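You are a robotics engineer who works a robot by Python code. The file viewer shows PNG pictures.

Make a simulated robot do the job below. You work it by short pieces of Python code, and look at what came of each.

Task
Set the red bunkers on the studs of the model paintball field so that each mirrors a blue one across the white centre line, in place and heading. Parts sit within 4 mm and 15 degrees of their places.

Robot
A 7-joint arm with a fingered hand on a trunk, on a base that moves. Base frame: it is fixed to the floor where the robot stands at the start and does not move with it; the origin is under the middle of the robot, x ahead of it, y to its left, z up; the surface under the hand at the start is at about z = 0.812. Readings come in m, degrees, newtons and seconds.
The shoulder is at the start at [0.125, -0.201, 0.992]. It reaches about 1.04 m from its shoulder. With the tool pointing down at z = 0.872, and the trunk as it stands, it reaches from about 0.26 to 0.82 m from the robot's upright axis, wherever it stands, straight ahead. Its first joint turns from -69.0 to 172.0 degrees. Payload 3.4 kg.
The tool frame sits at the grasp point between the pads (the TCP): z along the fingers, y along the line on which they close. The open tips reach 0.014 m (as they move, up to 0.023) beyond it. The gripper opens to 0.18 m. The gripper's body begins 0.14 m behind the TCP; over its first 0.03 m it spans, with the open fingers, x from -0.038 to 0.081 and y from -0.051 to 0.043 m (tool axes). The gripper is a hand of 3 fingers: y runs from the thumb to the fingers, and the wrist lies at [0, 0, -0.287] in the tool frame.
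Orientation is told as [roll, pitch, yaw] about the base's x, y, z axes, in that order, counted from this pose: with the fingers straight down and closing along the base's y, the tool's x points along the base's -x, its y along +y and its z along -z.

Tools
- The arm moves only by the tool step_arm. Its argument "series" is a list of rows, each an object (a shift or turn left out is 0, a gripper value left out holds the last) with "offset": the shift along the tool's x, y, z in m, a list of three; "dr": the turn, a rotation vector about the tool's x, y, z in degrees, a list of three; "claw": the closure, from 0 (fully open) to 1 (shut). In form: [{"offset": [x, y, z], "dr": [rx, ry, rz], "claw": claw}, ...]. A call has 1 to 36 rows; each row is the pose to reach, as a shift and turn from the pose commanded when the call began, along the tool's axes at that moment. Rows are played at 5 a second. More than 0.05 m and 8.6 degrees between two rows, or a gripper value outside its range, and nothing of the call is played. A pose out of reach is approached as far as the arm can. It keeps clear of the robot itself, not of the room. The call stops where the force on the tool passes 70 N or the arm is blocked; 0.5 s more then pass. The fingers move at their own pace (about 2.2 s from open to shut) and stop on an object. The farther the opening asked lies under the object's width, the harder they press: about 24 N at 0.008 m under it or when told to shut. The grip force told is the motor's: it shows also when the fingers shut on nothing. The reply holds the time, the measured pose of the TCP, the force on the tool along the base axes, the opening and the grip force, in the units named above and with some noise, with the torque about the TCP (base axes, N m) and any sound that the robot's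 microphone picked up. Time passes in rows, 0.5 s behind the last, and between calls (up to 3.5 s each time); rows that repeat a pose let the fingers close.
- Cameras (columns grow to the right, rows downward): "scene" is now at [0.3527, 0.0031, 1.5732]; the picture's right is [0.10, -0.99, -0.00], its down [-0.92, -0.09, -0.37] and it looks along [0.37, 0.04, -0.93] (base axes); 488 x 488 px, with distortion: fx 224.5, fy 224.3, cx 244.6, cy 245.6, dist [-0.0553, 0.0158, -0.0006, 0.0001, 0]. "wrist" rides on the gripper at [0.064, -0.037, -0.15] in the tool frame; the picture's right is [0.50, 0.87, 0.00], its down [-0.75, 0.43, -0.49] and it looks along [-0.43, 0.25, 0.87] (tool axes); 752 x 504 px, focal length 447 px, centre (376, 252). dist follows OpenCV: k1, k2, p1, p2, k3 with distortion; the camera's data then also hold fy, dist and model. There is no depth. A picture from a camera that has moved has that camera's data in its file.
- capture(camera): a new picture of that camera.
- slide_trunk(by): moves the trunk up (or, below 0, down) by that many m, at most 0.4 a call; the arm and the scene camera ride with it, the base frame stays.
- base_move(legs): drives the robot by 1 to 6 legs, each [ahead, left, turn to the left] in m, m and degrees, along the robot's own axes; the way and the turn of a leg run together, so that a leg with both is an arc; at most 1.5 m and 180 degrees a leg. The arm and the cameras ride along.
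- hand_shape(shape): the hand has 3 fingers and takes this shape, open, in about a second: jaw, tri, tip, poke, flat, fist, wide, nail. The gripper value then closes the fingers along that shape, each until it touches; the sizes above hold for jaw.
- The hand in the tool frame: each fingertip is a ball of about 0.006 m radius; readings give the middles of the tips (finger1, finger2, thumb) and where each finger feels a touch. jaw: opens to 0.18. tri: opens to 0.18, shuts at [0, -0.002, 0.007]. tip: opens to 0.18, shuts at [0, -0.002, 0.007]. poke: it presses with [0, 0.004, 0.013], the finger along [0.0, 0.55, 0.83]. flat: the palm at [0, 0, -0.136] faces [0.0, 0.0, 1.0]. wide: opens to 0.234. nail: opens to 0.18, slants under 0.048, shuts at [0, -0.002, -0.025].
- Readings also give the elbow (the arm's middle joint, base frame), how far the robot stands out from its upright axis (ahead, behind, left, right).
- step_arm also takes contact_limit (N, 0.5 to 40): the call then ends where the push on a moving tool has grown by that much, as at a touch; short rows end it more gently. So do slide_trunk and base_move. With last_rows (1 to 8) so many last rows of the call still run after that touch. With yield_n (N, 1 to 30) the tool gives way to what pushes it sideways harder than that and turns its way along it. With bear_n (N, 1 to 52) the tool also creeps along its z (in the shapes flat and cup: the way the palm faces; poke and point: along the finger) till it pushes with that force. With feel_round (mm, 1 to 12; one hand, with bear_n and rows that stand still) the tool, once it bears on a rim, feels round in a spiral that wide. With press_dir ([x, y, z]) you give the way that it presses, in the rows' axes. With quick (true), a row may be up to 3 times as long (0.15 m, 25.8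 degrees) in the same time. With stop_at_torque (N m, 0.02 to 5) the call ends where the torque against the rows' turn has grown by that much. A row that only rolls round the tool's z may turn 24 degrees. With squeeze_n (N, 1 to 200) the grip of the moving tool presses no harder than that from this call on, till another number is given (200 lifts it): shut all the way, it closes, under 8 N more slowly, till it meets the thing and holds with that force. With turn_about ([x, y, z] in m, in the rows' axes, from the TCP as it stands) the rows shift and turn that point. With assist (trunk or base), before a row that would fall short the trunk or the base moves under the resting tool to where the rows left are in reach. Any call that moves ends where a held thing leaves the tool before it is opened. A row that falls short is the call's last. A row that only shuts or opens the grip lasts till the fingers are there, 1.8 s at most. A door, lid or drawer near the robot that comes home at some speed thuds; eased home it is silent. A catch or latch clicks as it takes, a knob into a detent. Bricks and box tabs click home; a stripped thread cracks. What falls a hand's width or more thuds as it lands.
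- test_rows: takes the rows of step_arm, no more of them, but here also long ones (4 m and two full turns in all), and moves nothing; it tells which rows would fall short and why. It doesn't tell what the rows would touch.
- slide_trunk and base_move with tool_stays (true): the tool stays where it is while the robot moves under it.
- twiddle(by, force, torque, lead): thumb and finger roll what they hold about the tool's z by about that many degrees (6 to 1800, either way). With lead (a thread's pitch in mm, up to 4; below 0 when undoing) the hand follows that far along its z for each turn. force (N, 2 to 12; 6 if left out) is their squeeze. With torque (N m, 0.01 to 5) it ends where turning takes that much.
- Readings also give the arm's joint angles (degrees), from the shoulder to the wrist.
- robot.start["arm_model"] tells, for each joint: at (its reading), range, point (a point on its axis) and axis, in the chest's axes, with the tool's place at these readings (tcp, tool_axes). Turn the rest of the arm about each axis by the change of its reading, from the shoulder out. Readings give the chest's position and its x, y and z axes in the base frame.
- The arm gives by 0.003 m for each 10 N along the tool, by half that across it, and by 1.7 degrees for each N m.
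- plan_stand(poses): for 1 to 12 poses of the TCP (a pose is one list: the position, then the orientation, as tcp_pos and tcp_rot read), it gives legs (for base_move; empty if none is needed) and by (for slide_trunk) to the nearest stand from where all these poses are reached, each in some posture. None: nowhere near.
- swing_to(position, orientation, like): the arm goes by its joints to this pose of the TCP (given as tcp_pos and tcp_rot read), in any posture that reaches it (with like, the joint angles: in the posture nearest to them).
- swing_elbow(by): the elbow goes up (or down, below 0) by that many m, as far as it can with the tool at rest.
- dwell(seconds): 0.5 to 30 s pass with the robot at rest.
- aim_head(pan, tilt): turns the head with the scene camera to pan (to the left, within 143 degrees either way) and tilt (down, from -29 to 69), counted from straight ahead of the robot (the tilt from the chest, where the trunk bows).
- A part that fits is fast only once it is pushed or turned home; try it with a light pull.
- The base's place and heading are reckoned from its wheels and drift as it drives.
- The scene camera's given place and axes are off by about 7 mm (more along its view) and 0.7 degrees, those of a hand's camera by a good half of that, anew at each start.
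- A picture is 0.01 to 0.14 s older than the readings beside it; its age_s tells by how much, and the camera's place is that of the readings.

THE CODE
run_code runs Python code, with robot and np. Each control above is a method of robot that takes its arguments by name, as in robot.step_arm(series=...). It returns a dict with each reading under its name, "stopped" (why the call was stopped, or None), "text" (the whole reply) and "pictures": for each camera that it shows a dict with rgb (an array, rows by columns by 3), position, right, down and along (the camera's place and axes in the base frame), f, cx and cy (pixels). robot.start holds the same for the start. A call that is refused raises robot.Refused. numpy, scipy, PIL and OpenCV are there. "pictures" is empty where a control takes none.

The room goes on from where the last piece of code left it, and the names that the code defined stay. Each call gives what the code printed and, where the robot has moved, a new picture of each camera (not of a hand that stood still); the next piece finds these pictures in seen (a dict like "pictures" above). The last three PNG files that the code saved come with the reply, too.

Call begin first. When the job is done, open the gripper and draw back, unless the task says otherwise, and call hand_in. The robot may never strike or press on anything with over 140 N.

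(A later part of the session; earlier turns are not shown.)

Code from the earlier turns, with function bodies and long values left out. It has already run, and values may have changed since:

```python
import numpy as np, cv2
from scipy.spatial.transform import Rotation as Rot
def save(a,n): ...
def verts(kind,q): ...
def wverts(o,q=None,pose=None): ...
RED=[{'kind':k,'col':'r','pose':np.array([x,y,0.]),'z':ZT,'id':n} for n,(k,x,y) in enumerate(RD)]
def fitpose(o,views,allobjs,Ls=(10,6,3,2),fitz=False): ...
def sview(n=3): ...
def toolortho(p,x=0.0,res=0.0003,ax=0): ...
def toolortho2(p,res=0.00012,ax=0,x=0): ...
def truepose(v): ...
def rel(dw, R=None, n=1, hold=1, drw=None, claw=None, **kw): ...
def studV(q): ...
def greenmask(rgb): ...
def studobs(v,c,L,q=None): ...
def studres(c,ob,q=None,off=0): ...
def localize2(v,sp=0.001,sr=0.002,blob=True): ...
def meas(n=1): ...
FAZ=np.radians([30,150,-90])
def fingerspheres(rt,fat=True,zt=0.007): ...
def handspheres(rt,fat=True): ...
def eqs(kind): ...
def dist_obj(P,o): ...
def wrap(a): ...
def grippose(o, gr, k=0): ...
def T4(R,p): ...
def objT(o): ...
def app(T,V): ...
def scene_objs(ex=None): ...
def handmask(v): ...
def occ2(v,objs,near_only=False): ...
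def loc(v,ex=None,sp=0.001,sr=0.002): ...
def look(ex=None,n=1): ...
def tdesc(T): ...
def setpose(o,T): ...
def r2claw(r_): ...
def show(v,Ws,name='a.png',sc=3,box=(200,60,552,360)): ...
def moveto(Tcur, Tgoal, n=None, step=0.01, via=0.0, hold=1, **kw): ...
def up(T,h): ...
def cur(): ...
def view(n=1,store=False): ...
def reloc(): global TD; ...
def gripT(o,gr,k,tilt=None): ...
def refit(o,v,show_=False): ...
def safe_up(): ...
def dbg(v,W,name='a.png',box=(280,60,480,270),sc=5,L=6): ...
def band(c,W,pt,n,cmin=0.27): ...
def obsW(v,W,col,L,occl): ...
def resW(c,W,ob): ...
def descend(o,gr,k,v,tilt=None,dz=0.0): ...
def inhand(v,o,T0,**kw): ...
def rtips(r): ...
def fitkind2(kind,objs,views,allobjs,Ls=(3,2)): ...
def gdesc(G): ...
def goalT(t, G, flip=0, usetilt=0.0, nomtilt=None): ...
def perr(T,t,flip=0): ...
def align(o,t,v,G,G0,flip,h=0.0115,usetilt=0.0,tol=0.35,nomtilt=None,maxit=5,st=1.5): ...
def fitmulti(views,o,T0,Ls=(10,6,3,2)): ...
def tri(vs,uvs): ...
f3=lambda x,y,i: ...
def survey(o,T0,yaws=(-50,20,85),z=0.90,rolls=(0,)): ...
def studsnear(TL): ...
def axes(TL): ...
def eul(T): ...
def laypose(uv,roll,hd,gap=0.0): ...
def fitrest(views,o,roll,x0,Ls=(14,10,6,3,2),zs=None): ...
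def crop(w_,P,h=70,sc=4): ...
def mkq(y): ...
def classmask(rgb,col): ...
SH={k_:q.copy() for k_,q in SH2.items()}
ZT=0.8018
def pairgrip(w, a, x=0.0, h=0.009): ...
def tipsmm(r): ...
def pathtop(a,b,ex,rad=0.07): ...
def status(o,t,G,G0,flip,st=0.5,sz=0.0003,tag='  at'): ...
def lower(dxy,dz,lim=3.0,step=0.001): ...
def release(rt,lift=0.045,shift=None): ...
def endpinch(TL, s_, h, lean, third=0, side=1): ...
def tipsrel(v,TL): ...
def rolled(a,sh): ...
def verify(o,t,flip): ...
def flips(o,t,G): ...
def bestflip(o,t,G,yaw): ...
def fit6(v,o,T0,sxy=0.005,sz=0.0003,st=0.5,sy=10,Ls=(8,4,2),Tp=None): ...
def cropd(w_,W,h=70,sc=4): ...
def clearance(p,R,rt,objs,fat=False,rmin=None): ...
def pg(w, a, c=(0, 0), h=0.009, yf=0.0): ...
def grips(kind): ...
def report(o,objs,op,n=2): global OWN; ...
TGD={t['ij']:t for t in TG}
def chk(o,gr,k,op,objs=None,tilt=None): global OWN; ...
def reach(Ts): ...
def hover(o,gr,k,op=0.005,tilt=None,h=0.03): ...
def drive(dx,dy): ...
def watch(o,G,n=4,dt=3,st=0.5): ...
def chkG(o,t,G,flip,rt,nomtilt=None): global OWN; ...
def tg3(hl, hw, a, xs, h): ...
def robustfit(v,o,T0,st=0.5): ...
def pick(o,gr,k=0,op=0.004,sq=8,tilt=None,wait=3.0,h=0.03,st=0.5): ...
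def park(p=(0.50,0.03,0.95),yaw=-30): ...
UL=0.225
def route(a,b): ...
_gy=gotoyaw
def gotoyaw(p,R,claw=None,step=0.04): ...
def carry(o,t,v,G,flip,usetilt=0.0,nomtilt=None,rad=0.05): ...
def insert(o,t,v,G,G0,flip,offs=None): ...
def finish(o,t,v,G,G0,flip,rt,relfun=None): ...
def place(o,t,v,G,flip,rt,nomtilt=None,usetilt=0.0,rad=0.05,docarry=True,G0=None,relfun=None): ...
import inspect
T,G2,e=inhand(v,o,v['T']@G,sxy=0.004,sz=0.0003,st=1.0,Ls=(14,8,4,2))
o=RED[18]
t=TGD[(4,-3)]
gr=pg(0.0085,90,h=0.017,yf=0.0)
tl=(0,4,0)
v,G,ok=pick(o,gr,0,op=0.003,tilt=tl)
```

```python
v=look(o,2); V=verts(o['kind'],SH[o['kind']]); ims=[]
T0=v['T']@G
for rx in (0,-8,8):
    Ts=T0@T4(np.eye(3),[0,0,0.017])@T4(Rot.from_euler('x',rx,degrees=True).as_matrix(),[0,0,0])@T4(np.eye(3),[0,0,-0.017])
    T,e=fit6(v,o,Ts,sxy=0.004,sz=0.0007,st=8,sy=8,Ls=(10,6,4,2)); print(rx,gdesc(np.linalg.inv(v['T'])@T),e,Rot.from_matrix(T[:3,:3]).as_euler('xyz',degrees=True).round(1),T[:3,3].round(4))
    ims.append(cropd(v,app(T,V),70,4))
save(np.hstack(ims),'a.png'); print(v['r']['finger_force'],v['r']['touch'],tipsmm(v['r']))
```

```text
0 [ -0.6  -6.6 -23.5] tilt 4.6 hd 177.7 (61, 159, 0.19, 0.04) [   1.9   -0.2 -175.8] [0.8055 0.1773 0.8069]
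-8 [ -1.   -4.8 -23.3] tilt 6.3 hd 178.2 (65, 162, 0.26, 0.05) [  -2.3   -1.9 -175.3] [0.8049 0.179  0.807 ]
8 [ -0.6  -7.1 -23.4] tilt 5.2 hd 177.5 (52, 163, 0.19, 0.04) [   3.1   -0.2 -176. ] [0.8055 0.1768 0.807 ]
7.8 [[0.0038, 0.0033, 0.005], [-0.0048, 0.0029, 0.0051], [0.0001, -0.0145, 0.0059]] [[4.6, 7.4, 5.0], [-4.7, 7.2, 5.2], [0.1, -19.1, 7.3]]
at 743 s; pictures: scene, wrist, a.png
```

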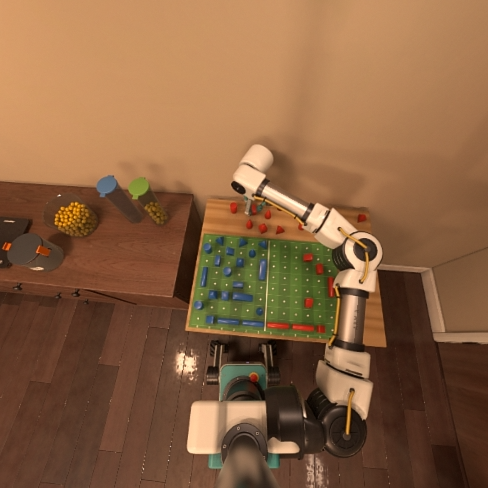

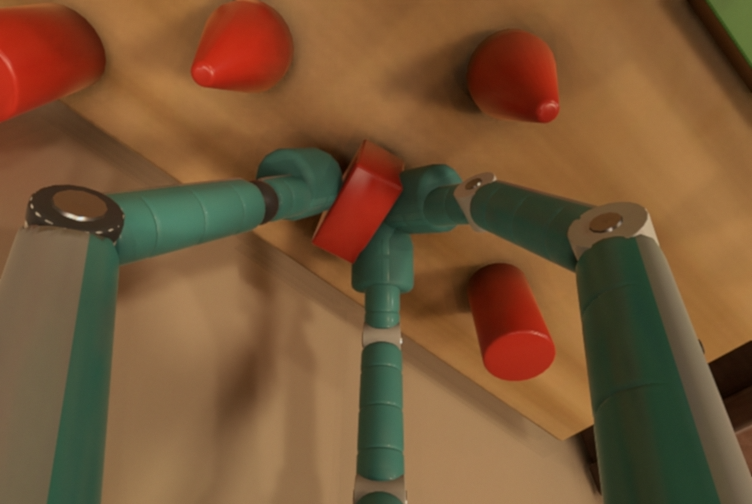

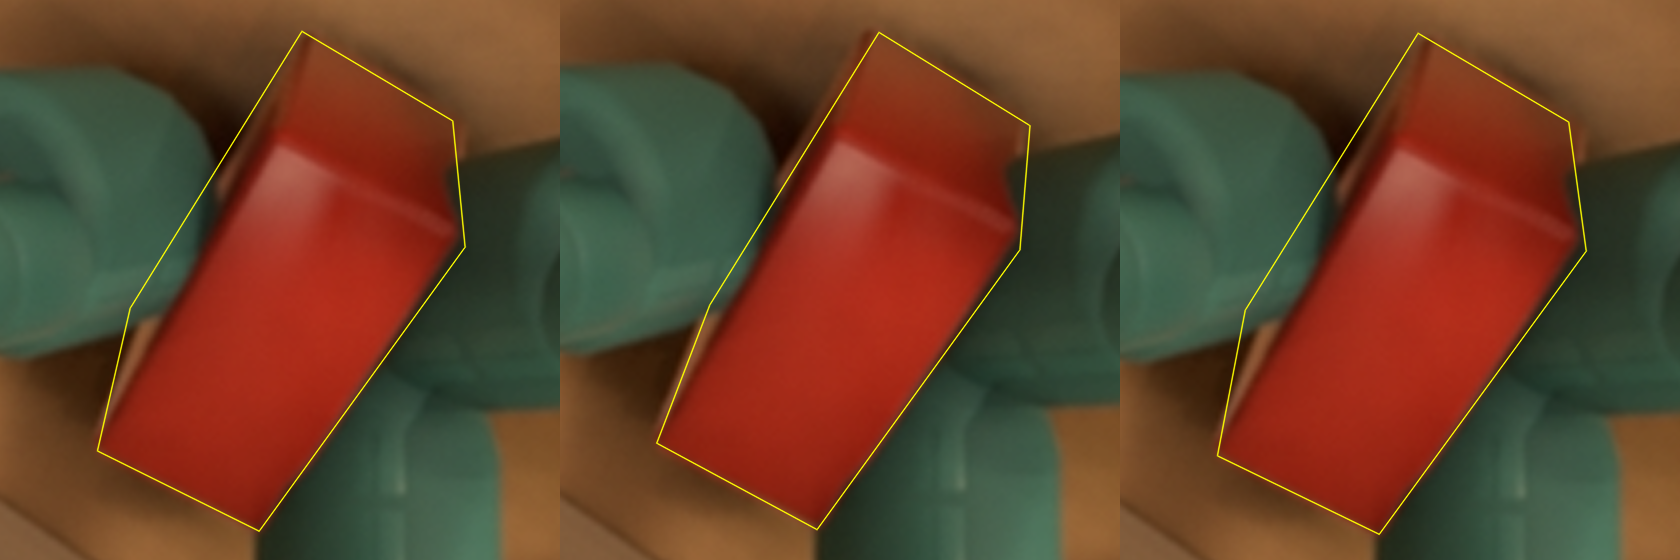

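```python
f=bestflip(o,t,G,-95); print(f,flips(o,t,G))
ok,v,G=place(o,t,v,G,f,0.025,usetilt=1.0)
```

```text
180 [(0, 88), (180, -92)]
  carry height 61
  carried [ -1.   -6.  -23.3] tilt 4.4 hd 178.5 (102, 163, 0.45, 0.3) [[4.6, 7.4, 5.0], [-4.7, 7.2, 5.2], [0.1, -19.1, 7.3]] 7.9
  align [-0.31  0.76 12.99] -0.9 | [ -0.8  -6.1 -23.4] tilt 4.3 hd 177.5 (100, 162, 0.29, 0.37) studs 21 7.8
  lower: None [0.2, 0.4, 0.0] []
  at [-0.56  0.68  9.12] -1.1 | [ -0.8  -6.2 -23.4] tilt 4.3 hd 177.4 (95, 162, 0.27, 0.4) F [-0.24, 0.36, 0.0] 7.6
  at [-0.61 -0.39  8.85] -1.1 | [ -0.8  -6.2 -23.4] tilt 4.3 hd 177.4 (96, 163, 0.28, 0.41) F [-0.45, 0.36, 0.32] 7.3
  at [ 0.42 -0.46  9.57] -1.1 | [ -0.8  -6.2 -23.4] tilt 4.3 hd 177.3 (95, 162, 0.24, 0.4) F [-0.04, 0.01, -0.63] 7.6
  lower: stopped in row 7: the force on the tool changed by as much as was asked; the commanded pose now lies on the row's line, as far along as the tool got [-1.1, -0.1, -1.0] []
  at [-0.25  0.22  6.13] -0.5 | [ -0.7  -6.5 -23.4] tilt 4.2 hd 177.9 (94, 162, 0.19, 0.43) F [-1.49, -0.38, -0.29] 8.1
  on the stud top, try 1
  at [0.7  0.25 9.43] -0.8 | [ -0.8  -6.3 -23.4] tilt 4.3 hd 177.6 (98, 162, 0.28, 0.38) F [-0.27, 0.04, -0.06] 8.4
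  at [ 0.64 -0.82  9.11] -0.9 | [ -0.8  -6.3 -23.4] tilt 4.3 hd 177.6 (98, 162, 0.3, 0.4) F [-0.06, 0.41, -0.12] 8.0
  at [0.6  0.13 9.79] -0.8 | [ -0.8  -6.3 -23.4] tilt 4.3 hd 177.6 (98, 162, 0.3, 0.39) F [0.38, 0.42, 0.12] 7.9
  lower: None [0.0, 0.0, 0.6] []
  at [-0.46  0.4   3.  ] -0.7 | [ -0.6  -6.3 -23.4] tilt 4.2 hd 177.7 (98, 162, 0.27, 0.34) F [-0.7, -0.09, -0.11] 8.1
  lower: stopped in row 6: the force on the tool changed by as much as was asked; the commanded pose now lies on the row's line, as far along as the tool got [0.6, 0.3, 1.4] []
  at [-0.8   0.27  0.74] -0.5 | [ -0.6  -6.3 -23.4] tilt 4.3 hd 177.9 (98, 162, 0.23, 0.48) F [0.19, -0.1, 1.83] 7.9
  open [[22.1, 11.8, 7.3], [-20.1, 12.8, 6.8], [0.5, -25.2, 7.4]] None
  placed (4, -3) [-0.31  0.17  0.  ] 2.1 (108, 131, 0.1, 0.58)
at 770 s; pictures: scene, wrist, b.png
```

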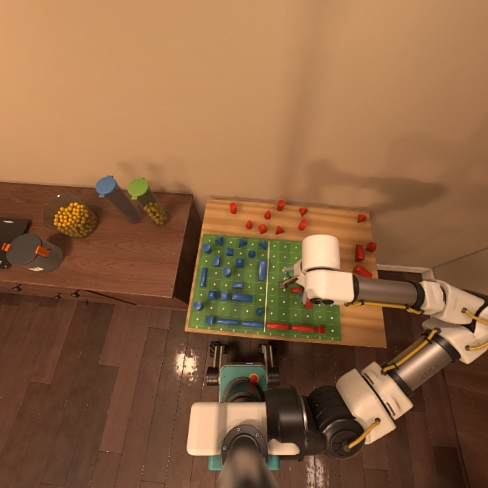

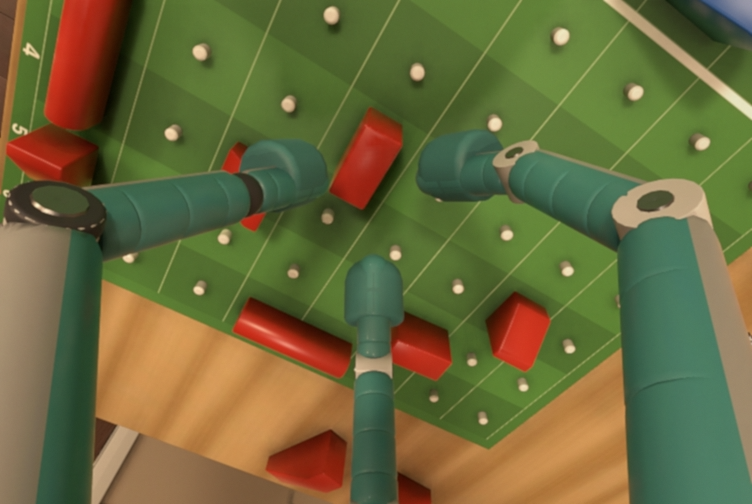

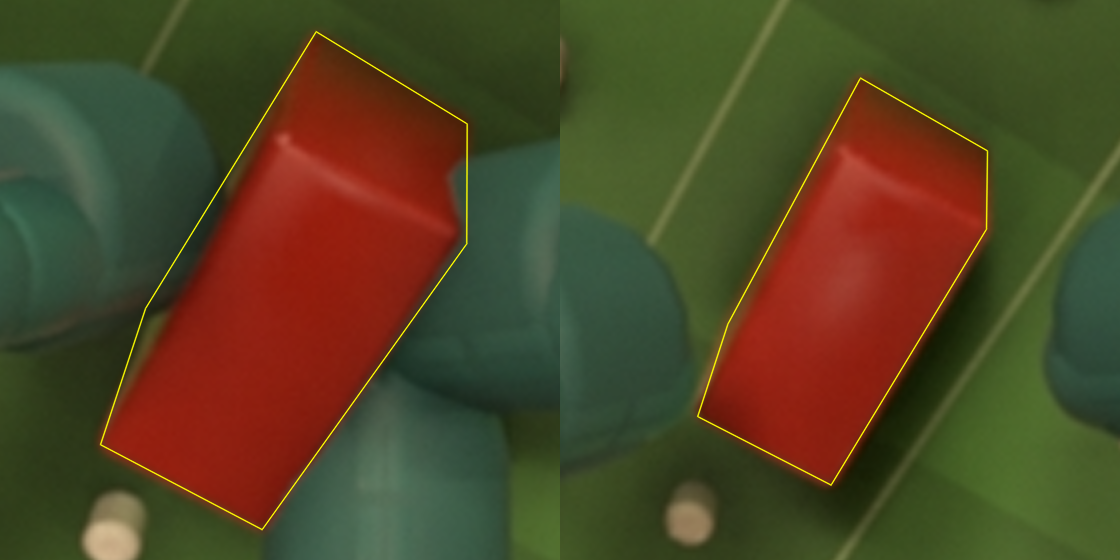

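```python
gr=grips('dor')[0]; print(gr,SH['dor'],verts('dor',SH['dor'])[[0,5,10,-1]].round(4),len(verts('dor',SH['dor'])))
for i in (12,11,10):
    for k in range(3): print(i,k,chk(RED[i],gr,k,0.004))
o=RED[12]
G=np.linalg.inv(gripT(o,gr,0))@objT(o)
for ij in [(8,-1),(8,-3),(8,-5)]:
    for f in (0,120,240): print(ij,f,chkG(o,TGD[ij],G,f,gr[2]+0.003))
```

```text
Traceback (most recent call last):
  File "code102", line 1, in <module>
    gr=grips('dor')[0]; print(gr,SH['dor'],verts('dor',SH['dor'])[[0,5,10,-1]].round(4),len(verts('dor',SH['dor'])))
                                           ~~~~~~~~~~~~~~~~~~~~~~^^^^^^^^^^^^^
IndexError: index 10 is out of bounds for axis 0 with size 9
at 770 s; pictures: none, as the robot has not moved
```

```python
gr=grips('dor')[0]; print(gr,SH['dor'],verts('dor',SH['dor']).round(4))
for i in (12,11,10):
    for k in range(3): print(i,k,chk(RED[i],gr,k,0.004))
o=RED[12]
G=np.linalg.inv(gripT(o,gr,0))@objT(o)
for ij in [(8,-1),(8,-3),(8,-5)]:
    for f in (0,120,240): print(ij,f,chkG(o,TGD[ij],G,f,gr[2]+0.003))
```

```text
(180, array([0., 0.]), np.float64(0.016300000000000002), 0.009) [21.  10.5 18.2 11.8  2.5 39.   0. ] [[ 0.021   0.      0.    ]
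 [-0.0105  0.0182  0.    ]
 [-0.0105 -0.0182  0.    ]
 [ 0.021   0.      0.0118]
 [-0.0105  0.0182  0.0118]
 [-0.0105 -0.0182  0.0118]
 [ 0.0025  0.      0.039 ]
 [-0.0012  0.0022  0.039 ]
 [-0.0012 -0.0022  0.039 ]]
12 0 ([0.0, 0.0, 167.0], (np.float64(11.9), 'board', 42), 'every row is in reach')
12 1 ([0.0, 0.0, -73.0], (np.float64(11.9), 'board', 83), 'every row is in reach')
12 2 ([0.0, 0.0, 47.0], (np.float64(11.9), 'board', 83), 'every row is in reach')
11 0 ([0.0, 0.0, 74.0], (np.float64(36.9), 'rcan13', -24), 'every row is in reach')
11 1 ([0.0, 0.0, -166.0], (np.float64(36.9), 'rcan13', -32), 'every row is in reach')
11 2 ([0.0, 0.0, -46.0], (np.float64(36.9), 'rcan13', -24), 'every row is in reach')
10 0 ([0.0, 0.0, 45.0], (50.0, None, -1), 'every row is in reach')
10 1 ([0.0, 0.0, 165.0], (50.0, None, -43), 'every row is in reach')
10 2 ([0.0, 0.0, -75.0], (50.0, None, -1), 'every row is in reach')
(8, -1) 0 ([0.0, 0.0, 175.0], (np.float64(-2.9), 'bdor(8, 1)', 119), 'would fall short: row 13, 14, 15, 16 (row 13: joint 1, 3, 7 at its end (1 is at ')
(8, -1) 120 ([0.0, 0.0, -65.0], (np.float64(-2.9), 'bdor(8, 1)', 151), 'every row is in reach')
(8, -1) 240 ([0.0, 0.0, 55.0], (np.float64(-2.9), 'bdor(8, 1)', 151), 'every row is in reach')
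(8, -3) 0 ([0.0, 0.0, -5.0], (np.float64(11.2), 'stud', 151), 'every row is in reach')
(8, -3) 120 ([0.0, 0.0, 115.0], (np.float64(11.2), 'stud', 119), 'would fall short: row 13, 14, 15 (row 13: joint 3, 7 at its end (1 is at the sho')
(8, -3) 240 ([0.0, 0.0, -125.0], (np.float64(11.2), 'stud', 151), 'every row is in reach')
(8, -5) 0 ([0.0, 0.0, 175.0], (np.float64(11.4), 'stud', 119), 'would fall short: row 13, 14, 15, 16 (row 13: joint 1, 3, 7 at its end (1 is at ')
(8, -5) 120 ([0.0, 0.0, -65.0], (np.float64(11.4), 'stud', 151), 'every row is in reach')
(8, -5) 240 ([0.0, 0.0, 55.0], (np.float64(11.4), 'stud', 151), 'every row is in reach')
at 770 s; pictures: scene, wrist
```

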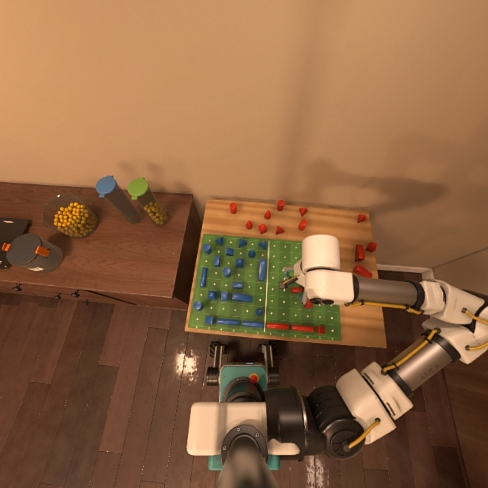

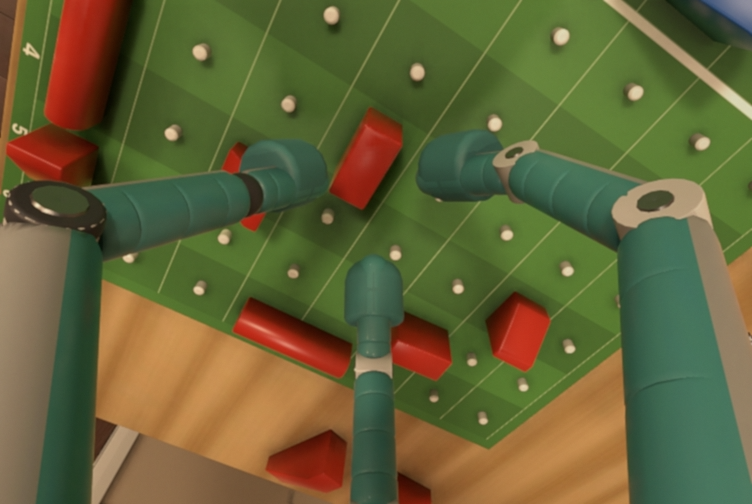

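```python
o=RED[12]; t=TGD[(8,-5)]; gr=(180,np.zeros(2),0.0163,0.0082)
v,G,ok=pick(o,gr,1,op=0.005)
```

```text
part 12 moved [ 0.11 -0.23] -0.5 (90, 106, 0.03, 0.17) studs 5 lm 7 dp [0.7 3.2 0. ]
  part 12 moved [0.04 0.04] 0.1 (74, 132, 0.1, 0.32) studs 3 lm 6 dp [ 1.2  1.9 -0.2]
  off [-0.1  0.5 30.4] tips r [20.9 21.2 20.8]
  down: stop None off [ 2.1 -0.4 -0.8] None
  part 12 moved [-0.04 -0.19] 0.3 (83, 156, 0.16, 0.41) studs 1 lm 5 dp [-0.   1.1 -0.7]
  shut [[13.5, 8.1, 7.2], [-12.3, 7.2, 7.3], [0.3, -14.9, 5.8]] 7.7 [True, True, True]
  lower: stopped in row 5: the force on the tool changed by as much as was asked; the commanded pose now lies on the row's line, as far along as the tool got [0.3, -0.5, 1.2] []
  grip [ -0.7   0.2 -15.1] tilt 0.4 hd -29.6 (82, 155, 0.1, 0.21) [0.24, -0.09, 1.49] dp [ 0.4  2.1 -0.1]
  hold [ -1.    0.2 -15.1] tilt 0.4 hd -29.5 (74, 155, 0.07, 0.07) [[13.4, 7.8, 5.9], [-12.3, 7.2, 7.3], [0.3, -14.9, 5.8]] 7.6
  hold [ -1.    0.  -15.1] tilt 0.4 hd -29.1 (78, 155, 0.09, 0.11) [[13.4, 7.8, 5.9], [-12.3, 7.2, 7.3], [0.3, -14.9, 5.8]] 7.9
  drift 0.13 OK
at 790 s; pictures: scene, wrist, a.png
```

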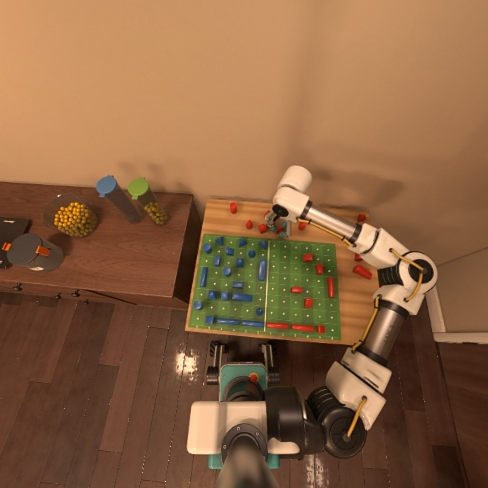

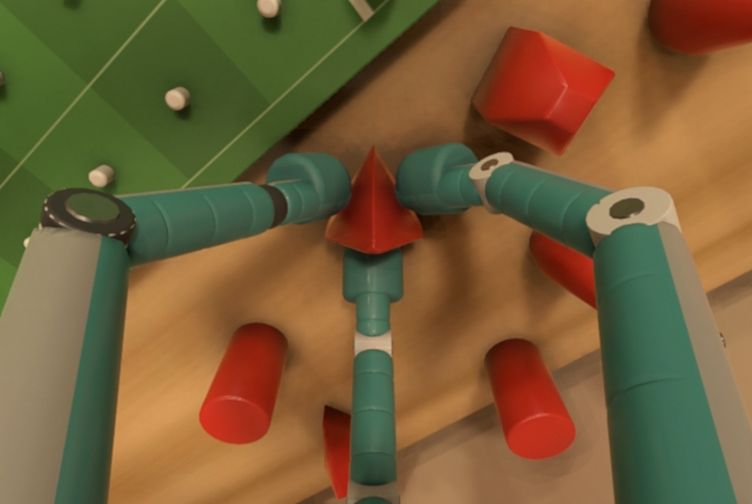

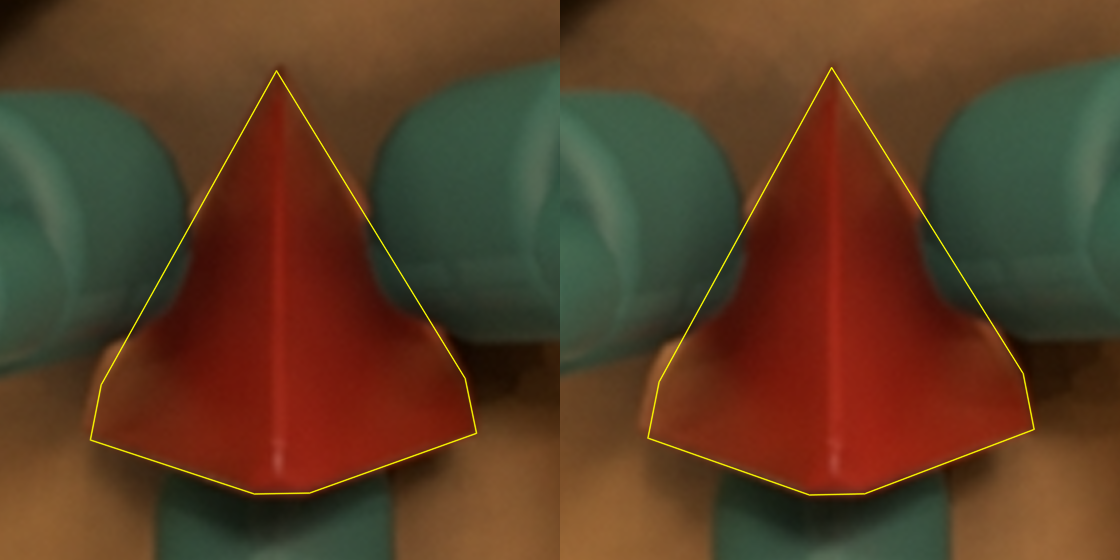

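```python
f=bestflip(o,t,G,-65); print(f,flips(o,t,G))
ok,v,G=place(o,t,v,G,f,0.021,rad=0.04)
```

```text
0 [(0, -66), (120, 54), (240, 174)]
  carry height 19
  carried [ -1.1  -0.3 -15.1] tilt 0.7 hd -30.4 (85, 156, 0.15, 0.45) [[13.4, 7.8, 5.9], [-12.3, 7.2, 7.3], [0.3, -14.9, 5.8]] 7.7
  align [-0.82  0.12 12.23] 0.7 | [ -1.1  -0.  -15.1] tilt 0.5 hd -29.7 (85, 155, 0.11, 0.4) studs 7 8.2
  lower: None [-0.4, 0.7, -0.6] []
  at [ 0.38 -1.24  9.03] 0.3 | [ -0.8  -0.3 -15.1] tilt 0.4 hd -30.1 (83, 155, 0.12, 0.29) F [0.1, -0.26, -0.34] 8.2
  at [ 0.17 -0.2   8.09] 0.8 | [ -0.9  -0.3 -15.1] tilt 0.5 hd -29.6 (89, 155, 0.12, 0.39) F [-0.09, -0.05, 0.09] 8.1
  lower: None [-0.9, -1.3, -0.6] []
  at [0.34 0.   3.49] 0.8 | [ -0.8  -0.2 -15.1] tilt 0.4 hd -29.7 (92, 155, 0.12, 0.31) F [-0.09, -0.1, 0.05] 8.5
  lower: stopped in row 7: the force on the tool changed by as much as was asked; the commanded pose now lies on the row's line, as far along as the tool got [0.1, 0.6, 1.9] []
  at [ 0.2  -0.06 -0.65] 0.6 | [ -0.6  -0.1 -15.1] tilt 0.2 hd -29.7 (97, 155, 0.14, 0.4) F [0.86, -0.05, 1.73] 7.9
  open [[18.2, 10.6, 8.3], [-18.1, 9.7, 7.1], [0.0, -20.6, 8.0]] None
  placed (8, -5) [-0.04  0.17  0.  ] -0.0 (98, 125, 0.04, 0.36)
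at 807 s; pictures: scene, wrist, b.png
```

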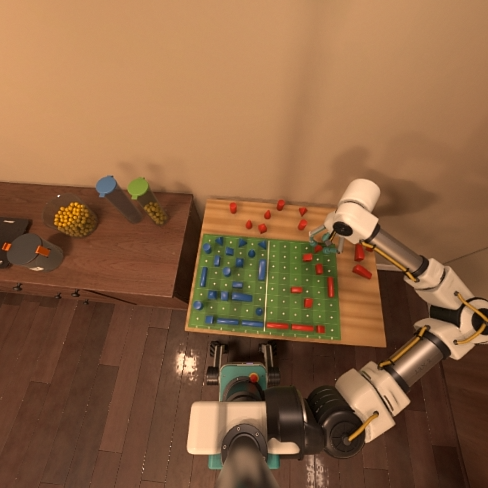

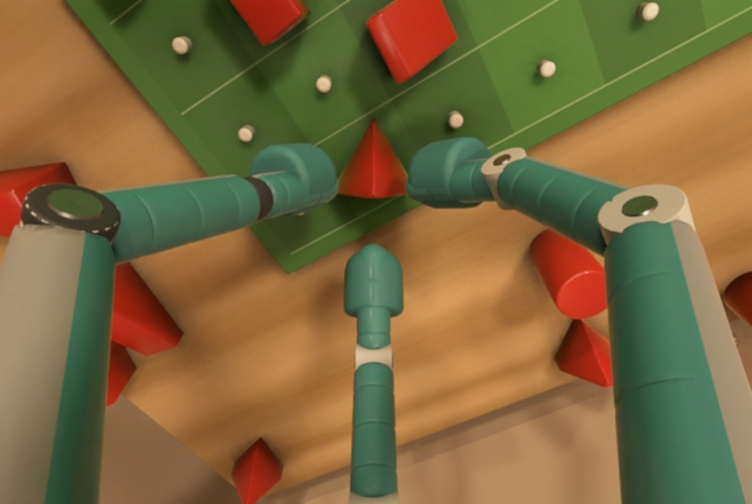

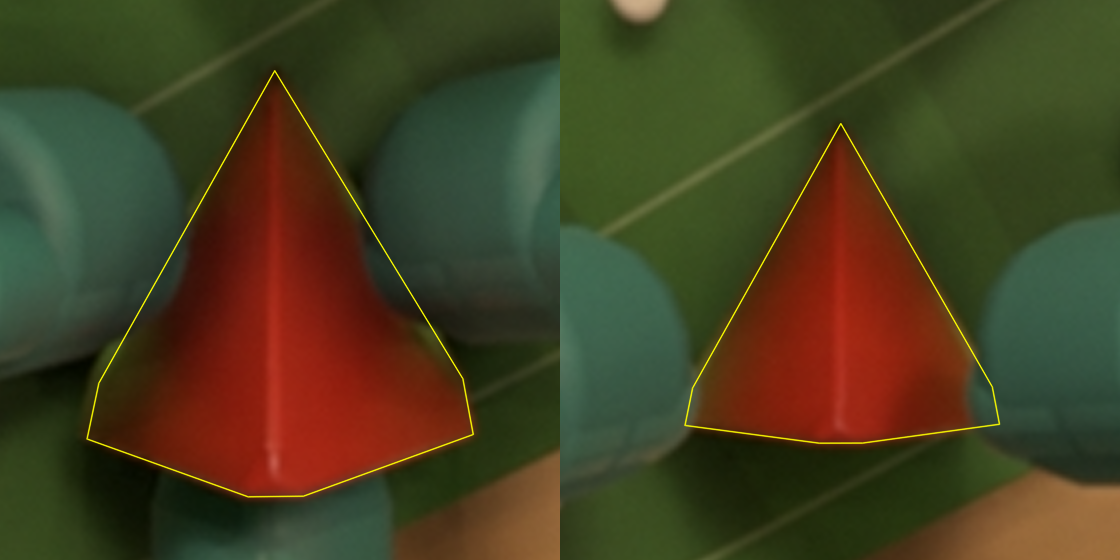

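```python
o=RED[13]; t=TGD[(7,-6)]
def cgrip(o,yaw,h):
    a=wrap(yaw-90-np.degrees(o['pose'][2])); return (a,np.zeros(2),SH[o['kind']][0]/1000+0.0058,h)
for yaw in range(-120,61,20):
    gr=cgrip(o,yaw,0.028); print('pick',chk(o,gr,0,0.005))
gr=cgrip(o,-60,0.028); G=np.linalg.inv(gripT(o,gr,0))@objT(o)
for f in range(0,360,20): print(f,chkG(o,t,G,f,gr[2]+0.004))
```

```text
pick ([0.0, 0.0, -120.0], (np.float64(31.0), 'rdor11', 55), 'every row is in reach')
pick ([0.0, 0.0, -100.0], (np.float64(38.3), 'rdor11', 58), 'every row is in reach')
pick ([0.0, 0.0, -80.0], (np.float64(32.2), 'rdor11', 58), 'every row is in reach')
pick ([0.0, 0.0, -60.0], (np.float64(25.9), 'rdor11', 49), 'every row is in reach')
pick ([0.0, 0.0, -40.0], (np.float64(21.7), 'rdor11', 43), 'every row is in reach')
pick ([0.0, 0.0, -20.0], (np.float64(24.8), 'rdor11', 45), 'every row is in reach')
pick ([0.0, 0.0, 0.0], (np.float64(31.0), 'rdor11', 55), 'every row is in reach')
pick ([0.0, 0.0, 20.0], (np.float64(38.3), 'rdor11', 58), 'every row is in reach')
pick ([0.0, 0.0, 40.0], (np.float64(32.2), 'rdor11', 58), 'every row is in reach')
pick ([0.0, 0.0, 60.0], (np.float64(25.9), 'rdor11', 49), 'every row is in reach')
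0 ([0.0, 0.0, 134.0], (np.float64(18.2), 'rdor(8, -5)', 152), 'would fall short: row 13, 14, 15, 16 (row 13: joint 1, 7 at its end (1 is at the')
20 ([0.0, 0.0, 154.0], (np.float64(19.5), 'stud', 152), 'would fall short: row 14, 15 (row 14: joint 1, 7 at its end (1 is at the shoulde')
40 ([0.0, 0.0, 174.0], (np.float64(19.1), 'stud', 160), 'would fall short: row 13, 14 (row 13: joint 1, 7 at its end (1 is at the shoulde')
60 ([0.0, 0.0, -166.0], (np.float64(12.6), 'rbrick(6, -5)', 177), 'every row is in reach')
80 ([0.0, 0.0, -146.0], (np.float64(10.3), 'rbrick(6, -5)', 183), 'every row is in reach')
100 ([0.0, 0.0, -126.0], (np.float64(15.2), 'rbrick(6, -5)', 190), 'every row is in reach')
120 ([0.0, 0.0, -106.0], (np.float64(18.2), 'rdor(8, -5)', 197), 'every row is in reach')
140 ([0.0, 0.0, -86.0], (np.float64(19.5), 'stud', 197), 'every row is in reach')
160 ([0.0, 0.0, -66.0], (np.float64(19.1), 'stud', 191), 'every row is in reach')
180 ([0.0, 0.0, -46.0], (np.float64(12.6), 'rbrick(6, -5)', 183), 'every row is in reach')
200 ([0.0, 0.0, -26.0], (np.float64(10.3), 'rbrick(6, -5)', 183), 'every row is in reach')
220 ([0.0, 0.0, -6.0], (np.float64(15.2), 'rbrick(6, -5)', 190), 'every row is in reach')
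240 ([0.0, 0.0, 14.0], (np.float64(18.2), 'rdor(8, -5)', 197), 'every row is in reach')
260 ([0.0, 0.0, 34.0], (np.float64(19.5), 'stud', 197), 'every row is in reach')
280 ([0.0, 0.0, 54.0], (np.float64(19.1), 'stud', 191), 'every row is in reach')
300 ([0.0, 0.0, 74.0], (np.float64(12.6), 'rbrick(6, -5)', 183), 'every row is in reach')
320 ([0.0, 0.0, 94.0], (np.float64(10.3), 'rbrick(6, -5)', 179), 'every row is in reach')
340 ([0.0, 0.0, 114.0], (np.float64(15.2), 'rbrick(6, -5)', 162), 'every row is in reach')
at 807 s; pictures: scene, wrist
```

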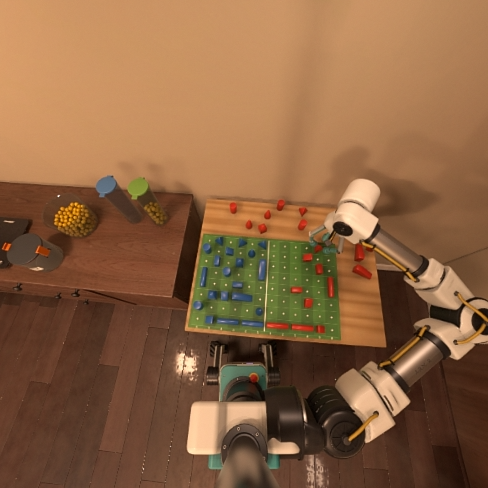

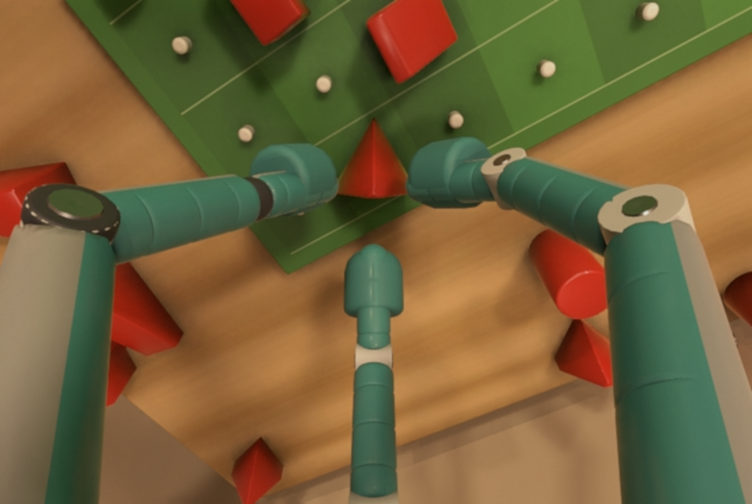

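```python
gr=cgrip(o,-86,0.025)
v,G,ok=pick(o,gr,0,op=0.005)
```

```text
part 13 moved [-0.09  0.08] 0.0 (82, 102, 0.1, 0.37) studs 4 lm 5 dp [0.9 2.7 0.8]
  part 13 moved [0.21 0.08] -0.0 (105, 132, 0.07, 0.55) studs 2 lm 4 dp [ 0.1  3.  -1.7]
  off [-0.  -0.9 30.2] tips r [23.2 24.  24. ]
  down: stop None off [-0.3 -0.8 -0.9] None
  part 13 moved [-0.03 -0.52] -0.0 (116, 160, 0.26, 0.35) studs 0 lm 2 dp [ 1.1  2.8 -0.2]
  shut [[14.6, 9.1, 6.9], [-16.5, 8.8, 7.0], [0.1, -16.6, 6.7]] 7.7 [True, True, True]
  lower: stopped in row 5: the force on the tool changed by as much as was asked; the commanded pose now lies on the row's line, as far along as the tool got [0.5, 0.3, 1.7] []
  grip [  1.3   0.6 -30.6] tilt 0.7 hd -113.1 (100, 159, 0.13, 0.4) [0.15, -0.3, 1.31] dp [-0.5  2.3  1. ]
  hold [  1.2   0.2 -30.5] tilt 1.3 hd -113.1 (87, 157, 0.16, 0.5) [[14.7, 8.0, 6.7], [-16.0, 9.2, 6.5], [0.1, -16.6, 6.7]] 7.8
  hold [  1.4   0.3 -30.5] tilt 1.3 hd -113.1 (89, 157, 0.16, 0.5) [[15.2, 8.4, 6.6], [-15.2, 9.7, 7.1], [-0.2, -16.9, 7.1]] 7.8
  drift 0.13 OK
at 828 s; pictures: scene, wrist, a.png
```

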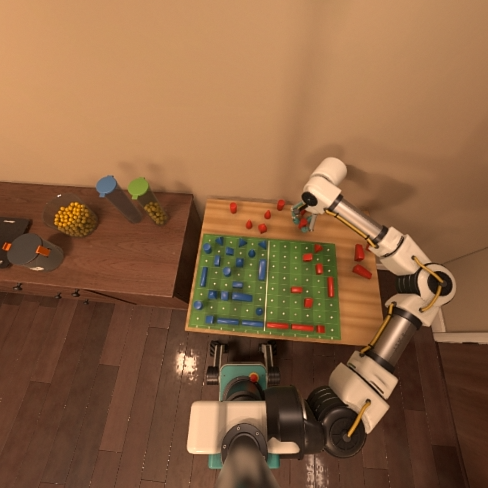

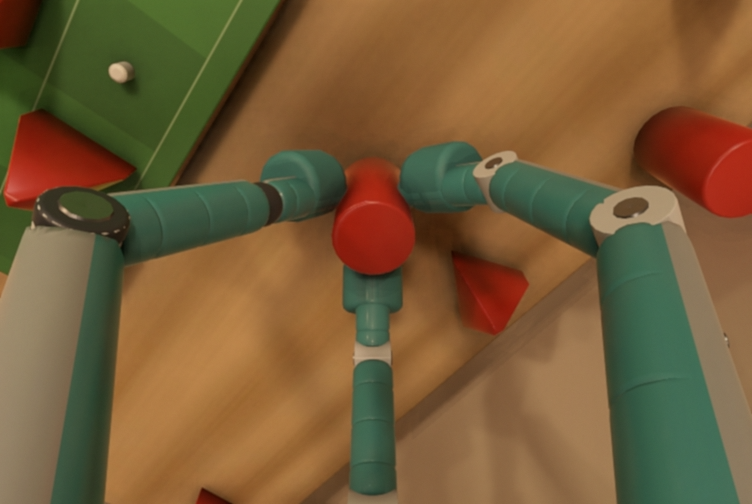

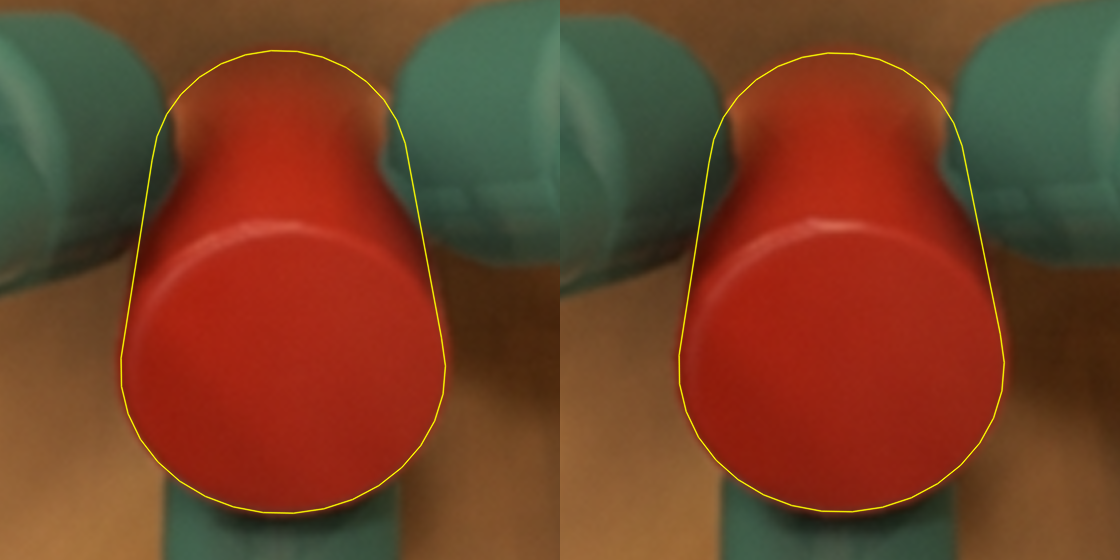

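```python
f=bestflip(o,t,G,-86); print(f,flips(o,t,G))
ok,v,G=place(o,t,v,G,f,0.0235,rad=0.05)
```

```text
180 [(0, 108), (30, 138), (60, 168), (90, -162), (120, -132), (150, -102), (180, -72), (210, -42), (240, -12), (270, 18), (300, 48), (330, 78)]
  carry height 50
  carried [  0.7   0.1 -30.4] tilt 1.0 hd -113.1 (107, 159, 0.18, 0.74) [[15.4, 7.9, 7.8], [-15.2, 9.7, 7.1], [-0.2, -16.9, 7.1]] 8.3
  align [ 0.84 -0.21 12.  ] 0.2 | [  1.    0.6 -30.4] tilt 1.2 hd -113.1 (88, 158, 0.26, 0.73) studs 5 8.1
  lower: None [-0.3, 0.0, 0.1] []
  at [-0.8   0.33  9.17] 0.2 | [  0.8  -0.2 -30.4] tilt 1.1 hd -113.1 (78, 159, 0.2, 0.6) F [0.0, 0.13, -0.08] 8.1
  at [0.29 0.26 9.2 ] 0.2 | [  0.9  -0.2 -30.4] tilt 1.1 hd -113.1 (75, 158, 0.16, 0.54) F [-0.16, 0.0, -0.7] 8.1
  lower: None [-0.3, -0.4, -0.6] []
  at [ 0.58 -0.12  3.02] 0.2 | [  1.    0.3 -30.4] tilt 1.2 hd -113.1 (72, 159, 0.28, 0.69) F [-0.41, -0.37, 0.22] 8.2
  lower: stopped in row 6: the force on the tool changed by as much as was asked; the commanded pose now lies on the row's line, as far along as the tool got [0.0, -0.4, 0.1] []
  at [ 0.43 -0.41  0.45] 0.2 | [  1.    0.4 -30.4] tilt 1.0 hd -113.1 (72, 159, 0.23, 0.79) F [-0.25, 0.21, 0.53] 8.1
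  open [[20.2, 11.2, 7.4], [-19.9, 10.9, 6.8], [0.5, -23.6, 7.2]] None
  placed (7, -6) [ 0.21 -0.17  0.01] -0.0 (108, 124, 0.19, 0.63)
at 846 s; pictures: scene, wrist, b.png
```

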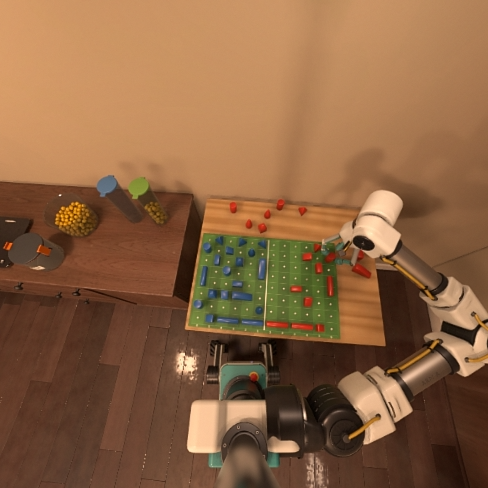

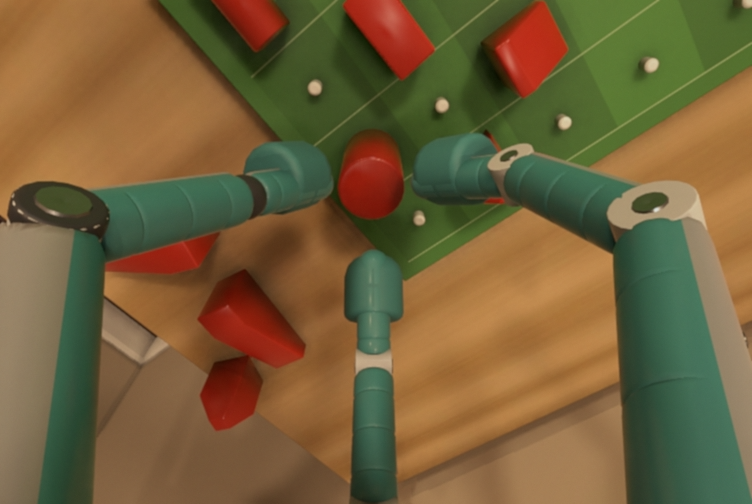

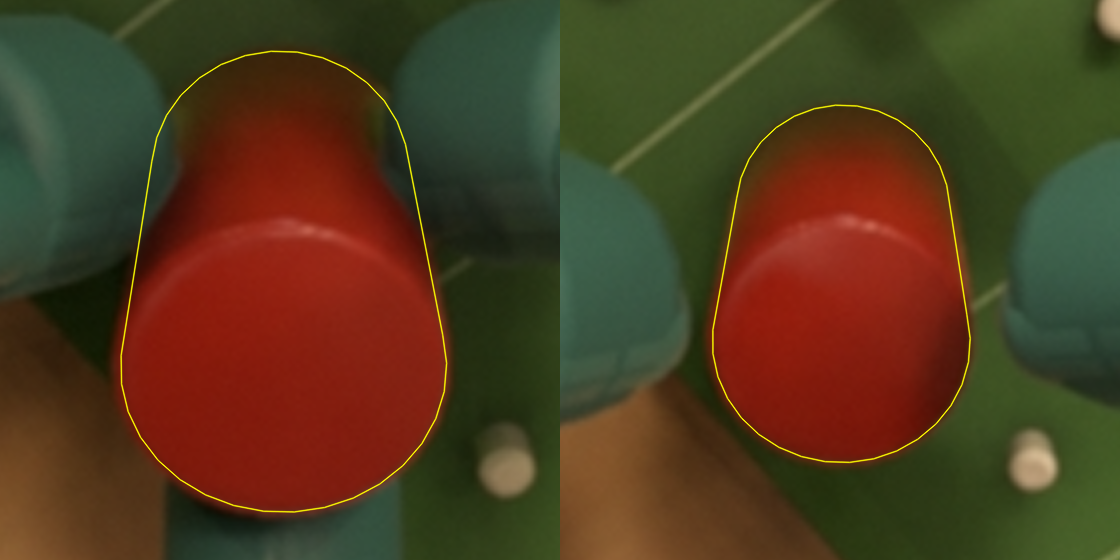

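```python
o=RED[11]
def leanvec(o,az,an):
    # lean the hand's top toward base azimuth az by an degrees
    a=np.radians(az)-o['pose'][2]; return an*np.array([-np.sin(a),np.cos(a),0])
for an in (14,18,22,26):
    gr=(180,np.zeros(2),0.0163,0.0074+0.011*np.sin(np.radians(an)))
    for k in (0,2): print(an,k,chk(o,gr,k,0.004,tilt=leanvec(o,175,an)))
o=RED[10]
for an in (4,6,8,10):
    gr=(180,np.zeros(2),0.0163,0.0074+0.011*np.sin(np.radians(an)))
    for k in (0,2): print(an,k,chk(o,gr,k,0.004,tilt=leanvec(o,175,an)))
```

```text
14 0 ([-14.0, -3.0, 75.0], (np.float64(45.1), 'rcan14', -3), 'every row is in reach')
14 2 ([9.0, -11.0, -47.0], (np.float64(45.1), 'rcan14', -3), 'every row is in reach')
18 0 ([-18.0, -3.0, 75.0], (np.float64(46.7), 'rcan14', 4), 'every row is in reach')
18 2 ([12.0, -14.0, -47.0], (np.float64(46.7), 'rcan14', 4), 'every row is in reach')
22 0 ([-22.0, -4.0, 75.0], (np.float64(48.6), 'rcan14', 11), 'every row is in reach')
22 2 ([15.0, -16.0, -48.0], (np.float64(48.6), 'rcan14', 11), 'every row is in reach')
26 0 ([-26.0, -5.0, 75.0], (50.0, None, 18), 'every row is in reach')
26 2 ([18.0, -19.0, -49.0], (50.0, None, 18), 'every row is in reach')
4 0 ([-3.0, -3.0, 45.0], (50.0, None, 6), 'every row is in reach')
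4 2 ([4.0, -1.0, -75.0], (50.0, None, 6), 'every row is in reach')
6 0 ([-5.0, -4.0, 46.0], (50.0, None, 9), 'every row is in reach')
6 2 ([6.0, -2.0, -75.0], (50.0, None, 9), 'every row is in reach')
8 0 ([-6.0, -5.0, 46.0], (50.0, None, 12), 'every row is in reach')
8 2 ([8.0, -3.0, -75.0], (50.0, None, 12), 'every row is in reach')
10 0 ([-8.0, -6.0, 46.0], (np.float64(48.9), 'rtem5', 15), 'every row is in reach')
10 2 ([9.0, -3.0, -75.0], (np.float64(48.9), 'rtem5', 15), 'every row is in reach')
at 846 s; pictures: scene, wrist
```

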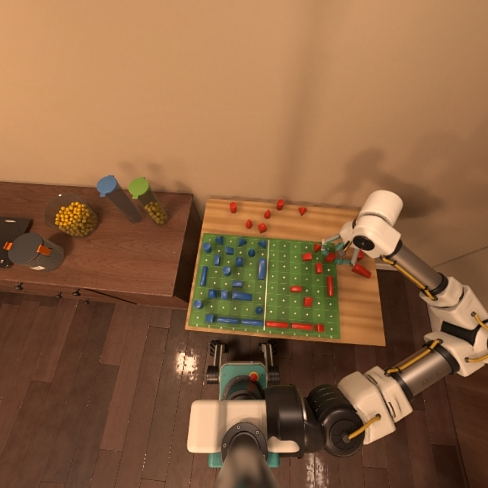

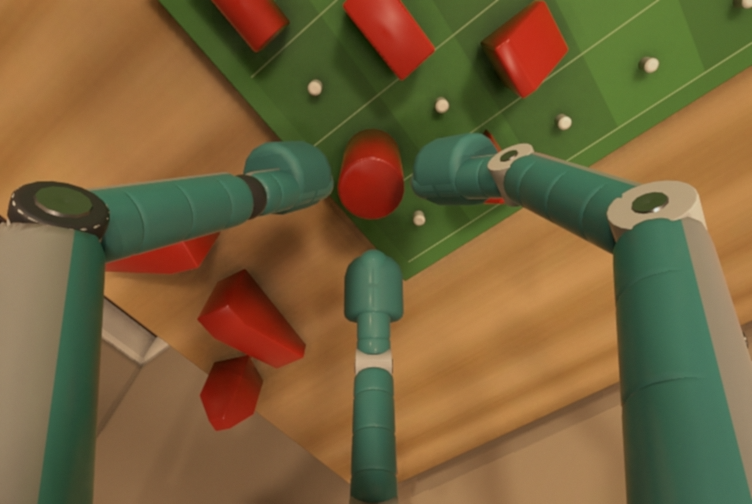

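```python
o=RED[11]; an=22; tl=leanvec(o,175,an); gr=(180,np.zeros(2),0.0163,0.0078+0.012*np.sin(np.radians(an)))
v=hover(o,gr,2,op=0.005,tilt=tl); v,r=descend(o,gr,2,v,tl); print(r['stopped'])
print(((app(v['T'],v['tips'])-[o['pose'][0],o['pose'][1],ZT])*1000).round(1))
refit(o,v); save(cropd(v,wverts(o),70,4),'a.png')
```

```text
part 11 moved [-0.01  0.52] 0.5 (110, 124, 0.05, 0.07) studs 0 lm 1 dp [ 0.9  2.1 -0.3]
  part 11 moved [ 0.01 -0.19] 1.1 (86, 145, 0.13, -0.31) studs 0 lm 1 dp [ 0.2  2.4 -0.1]
  off [ 0.1  0.7 30.4] tips r [21.6 20.9 21.4]
  down: stop None off [-2.3 -0.5  0.6] None
None
[[ -7.2  20.4  10.5]
 [ 16.7  -5.6  19.9]
 [-16.2 -16.    7.7]]
  part 11 moved [ 0.06 -0.78] -0.9 (118, 161, 0.31, 0.5) studs 0 lm 1 dp [0.5 0.2 0.7]
at 855 s; pictures: scene, wrist, a.png
```

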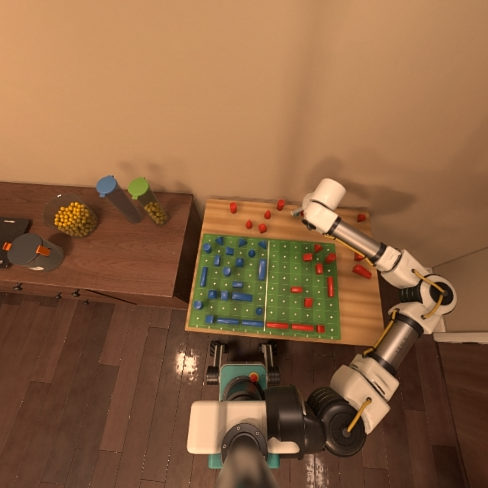

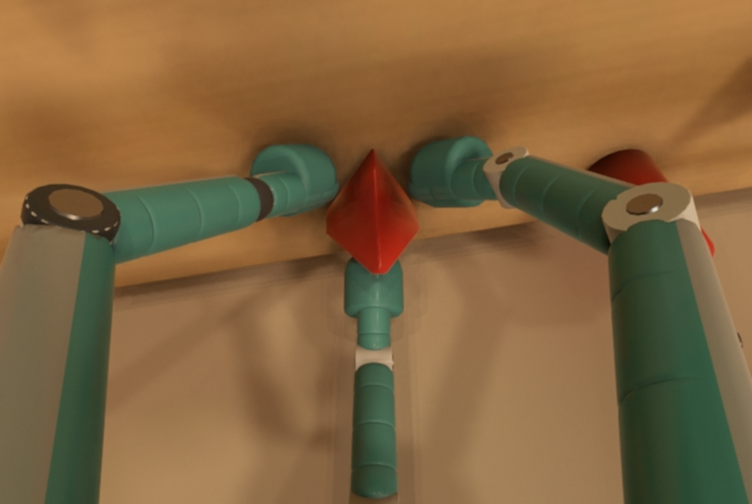

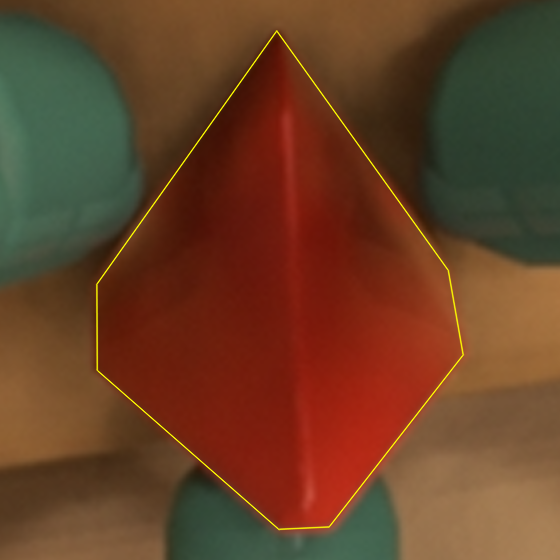

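```python
r=rel([0,0,0.0008],claw=r2claw(0.0175),hold=2,squeeze_n=3); print(tipsmm(r),r.get('touch'))
e=np.array([np.cos(np.radians(168)),np.sin(np.radians(168)),0])
r=rel(e*0.062,n=20,contact_limit=4); print(r['stopped'],r['force'],r.get('touch'))
v=look(o); tc=app(v['T'],v['tips']); print((tc-[0,0,ZT]).round(4))
o['pose'][:2]+=e[:2]*0.062; T,e_=robustfit(v,o,objT(o),2); print(T[:3,3],Rot.from_matrix(T[:3,:3]).as_euler('xyz',degrees=True).round(1),e_)
setpose(o,T); save(cropd(v,wverts(o),70,4),'a.png')
```

```text
[[15.3, 9.8, 8.4], [-15.1, 8.5, 6.8], [-0.3, -17.1, 6.9]] None
None [-0.2, -1.1, -0.1] None
[[ 0.7395 -0.      0.0095]
 [ 0.7582 -0.022   0.0192]
 [ 0.7318 -0.0302  0.0088]]
[ 0.7443952  -0.01751193  0.80178206] [  0.5  -0.5 162.9] (105, 162, 0.18, -0.22)
at 861 s; pictures: scene, wrist, a.png
```

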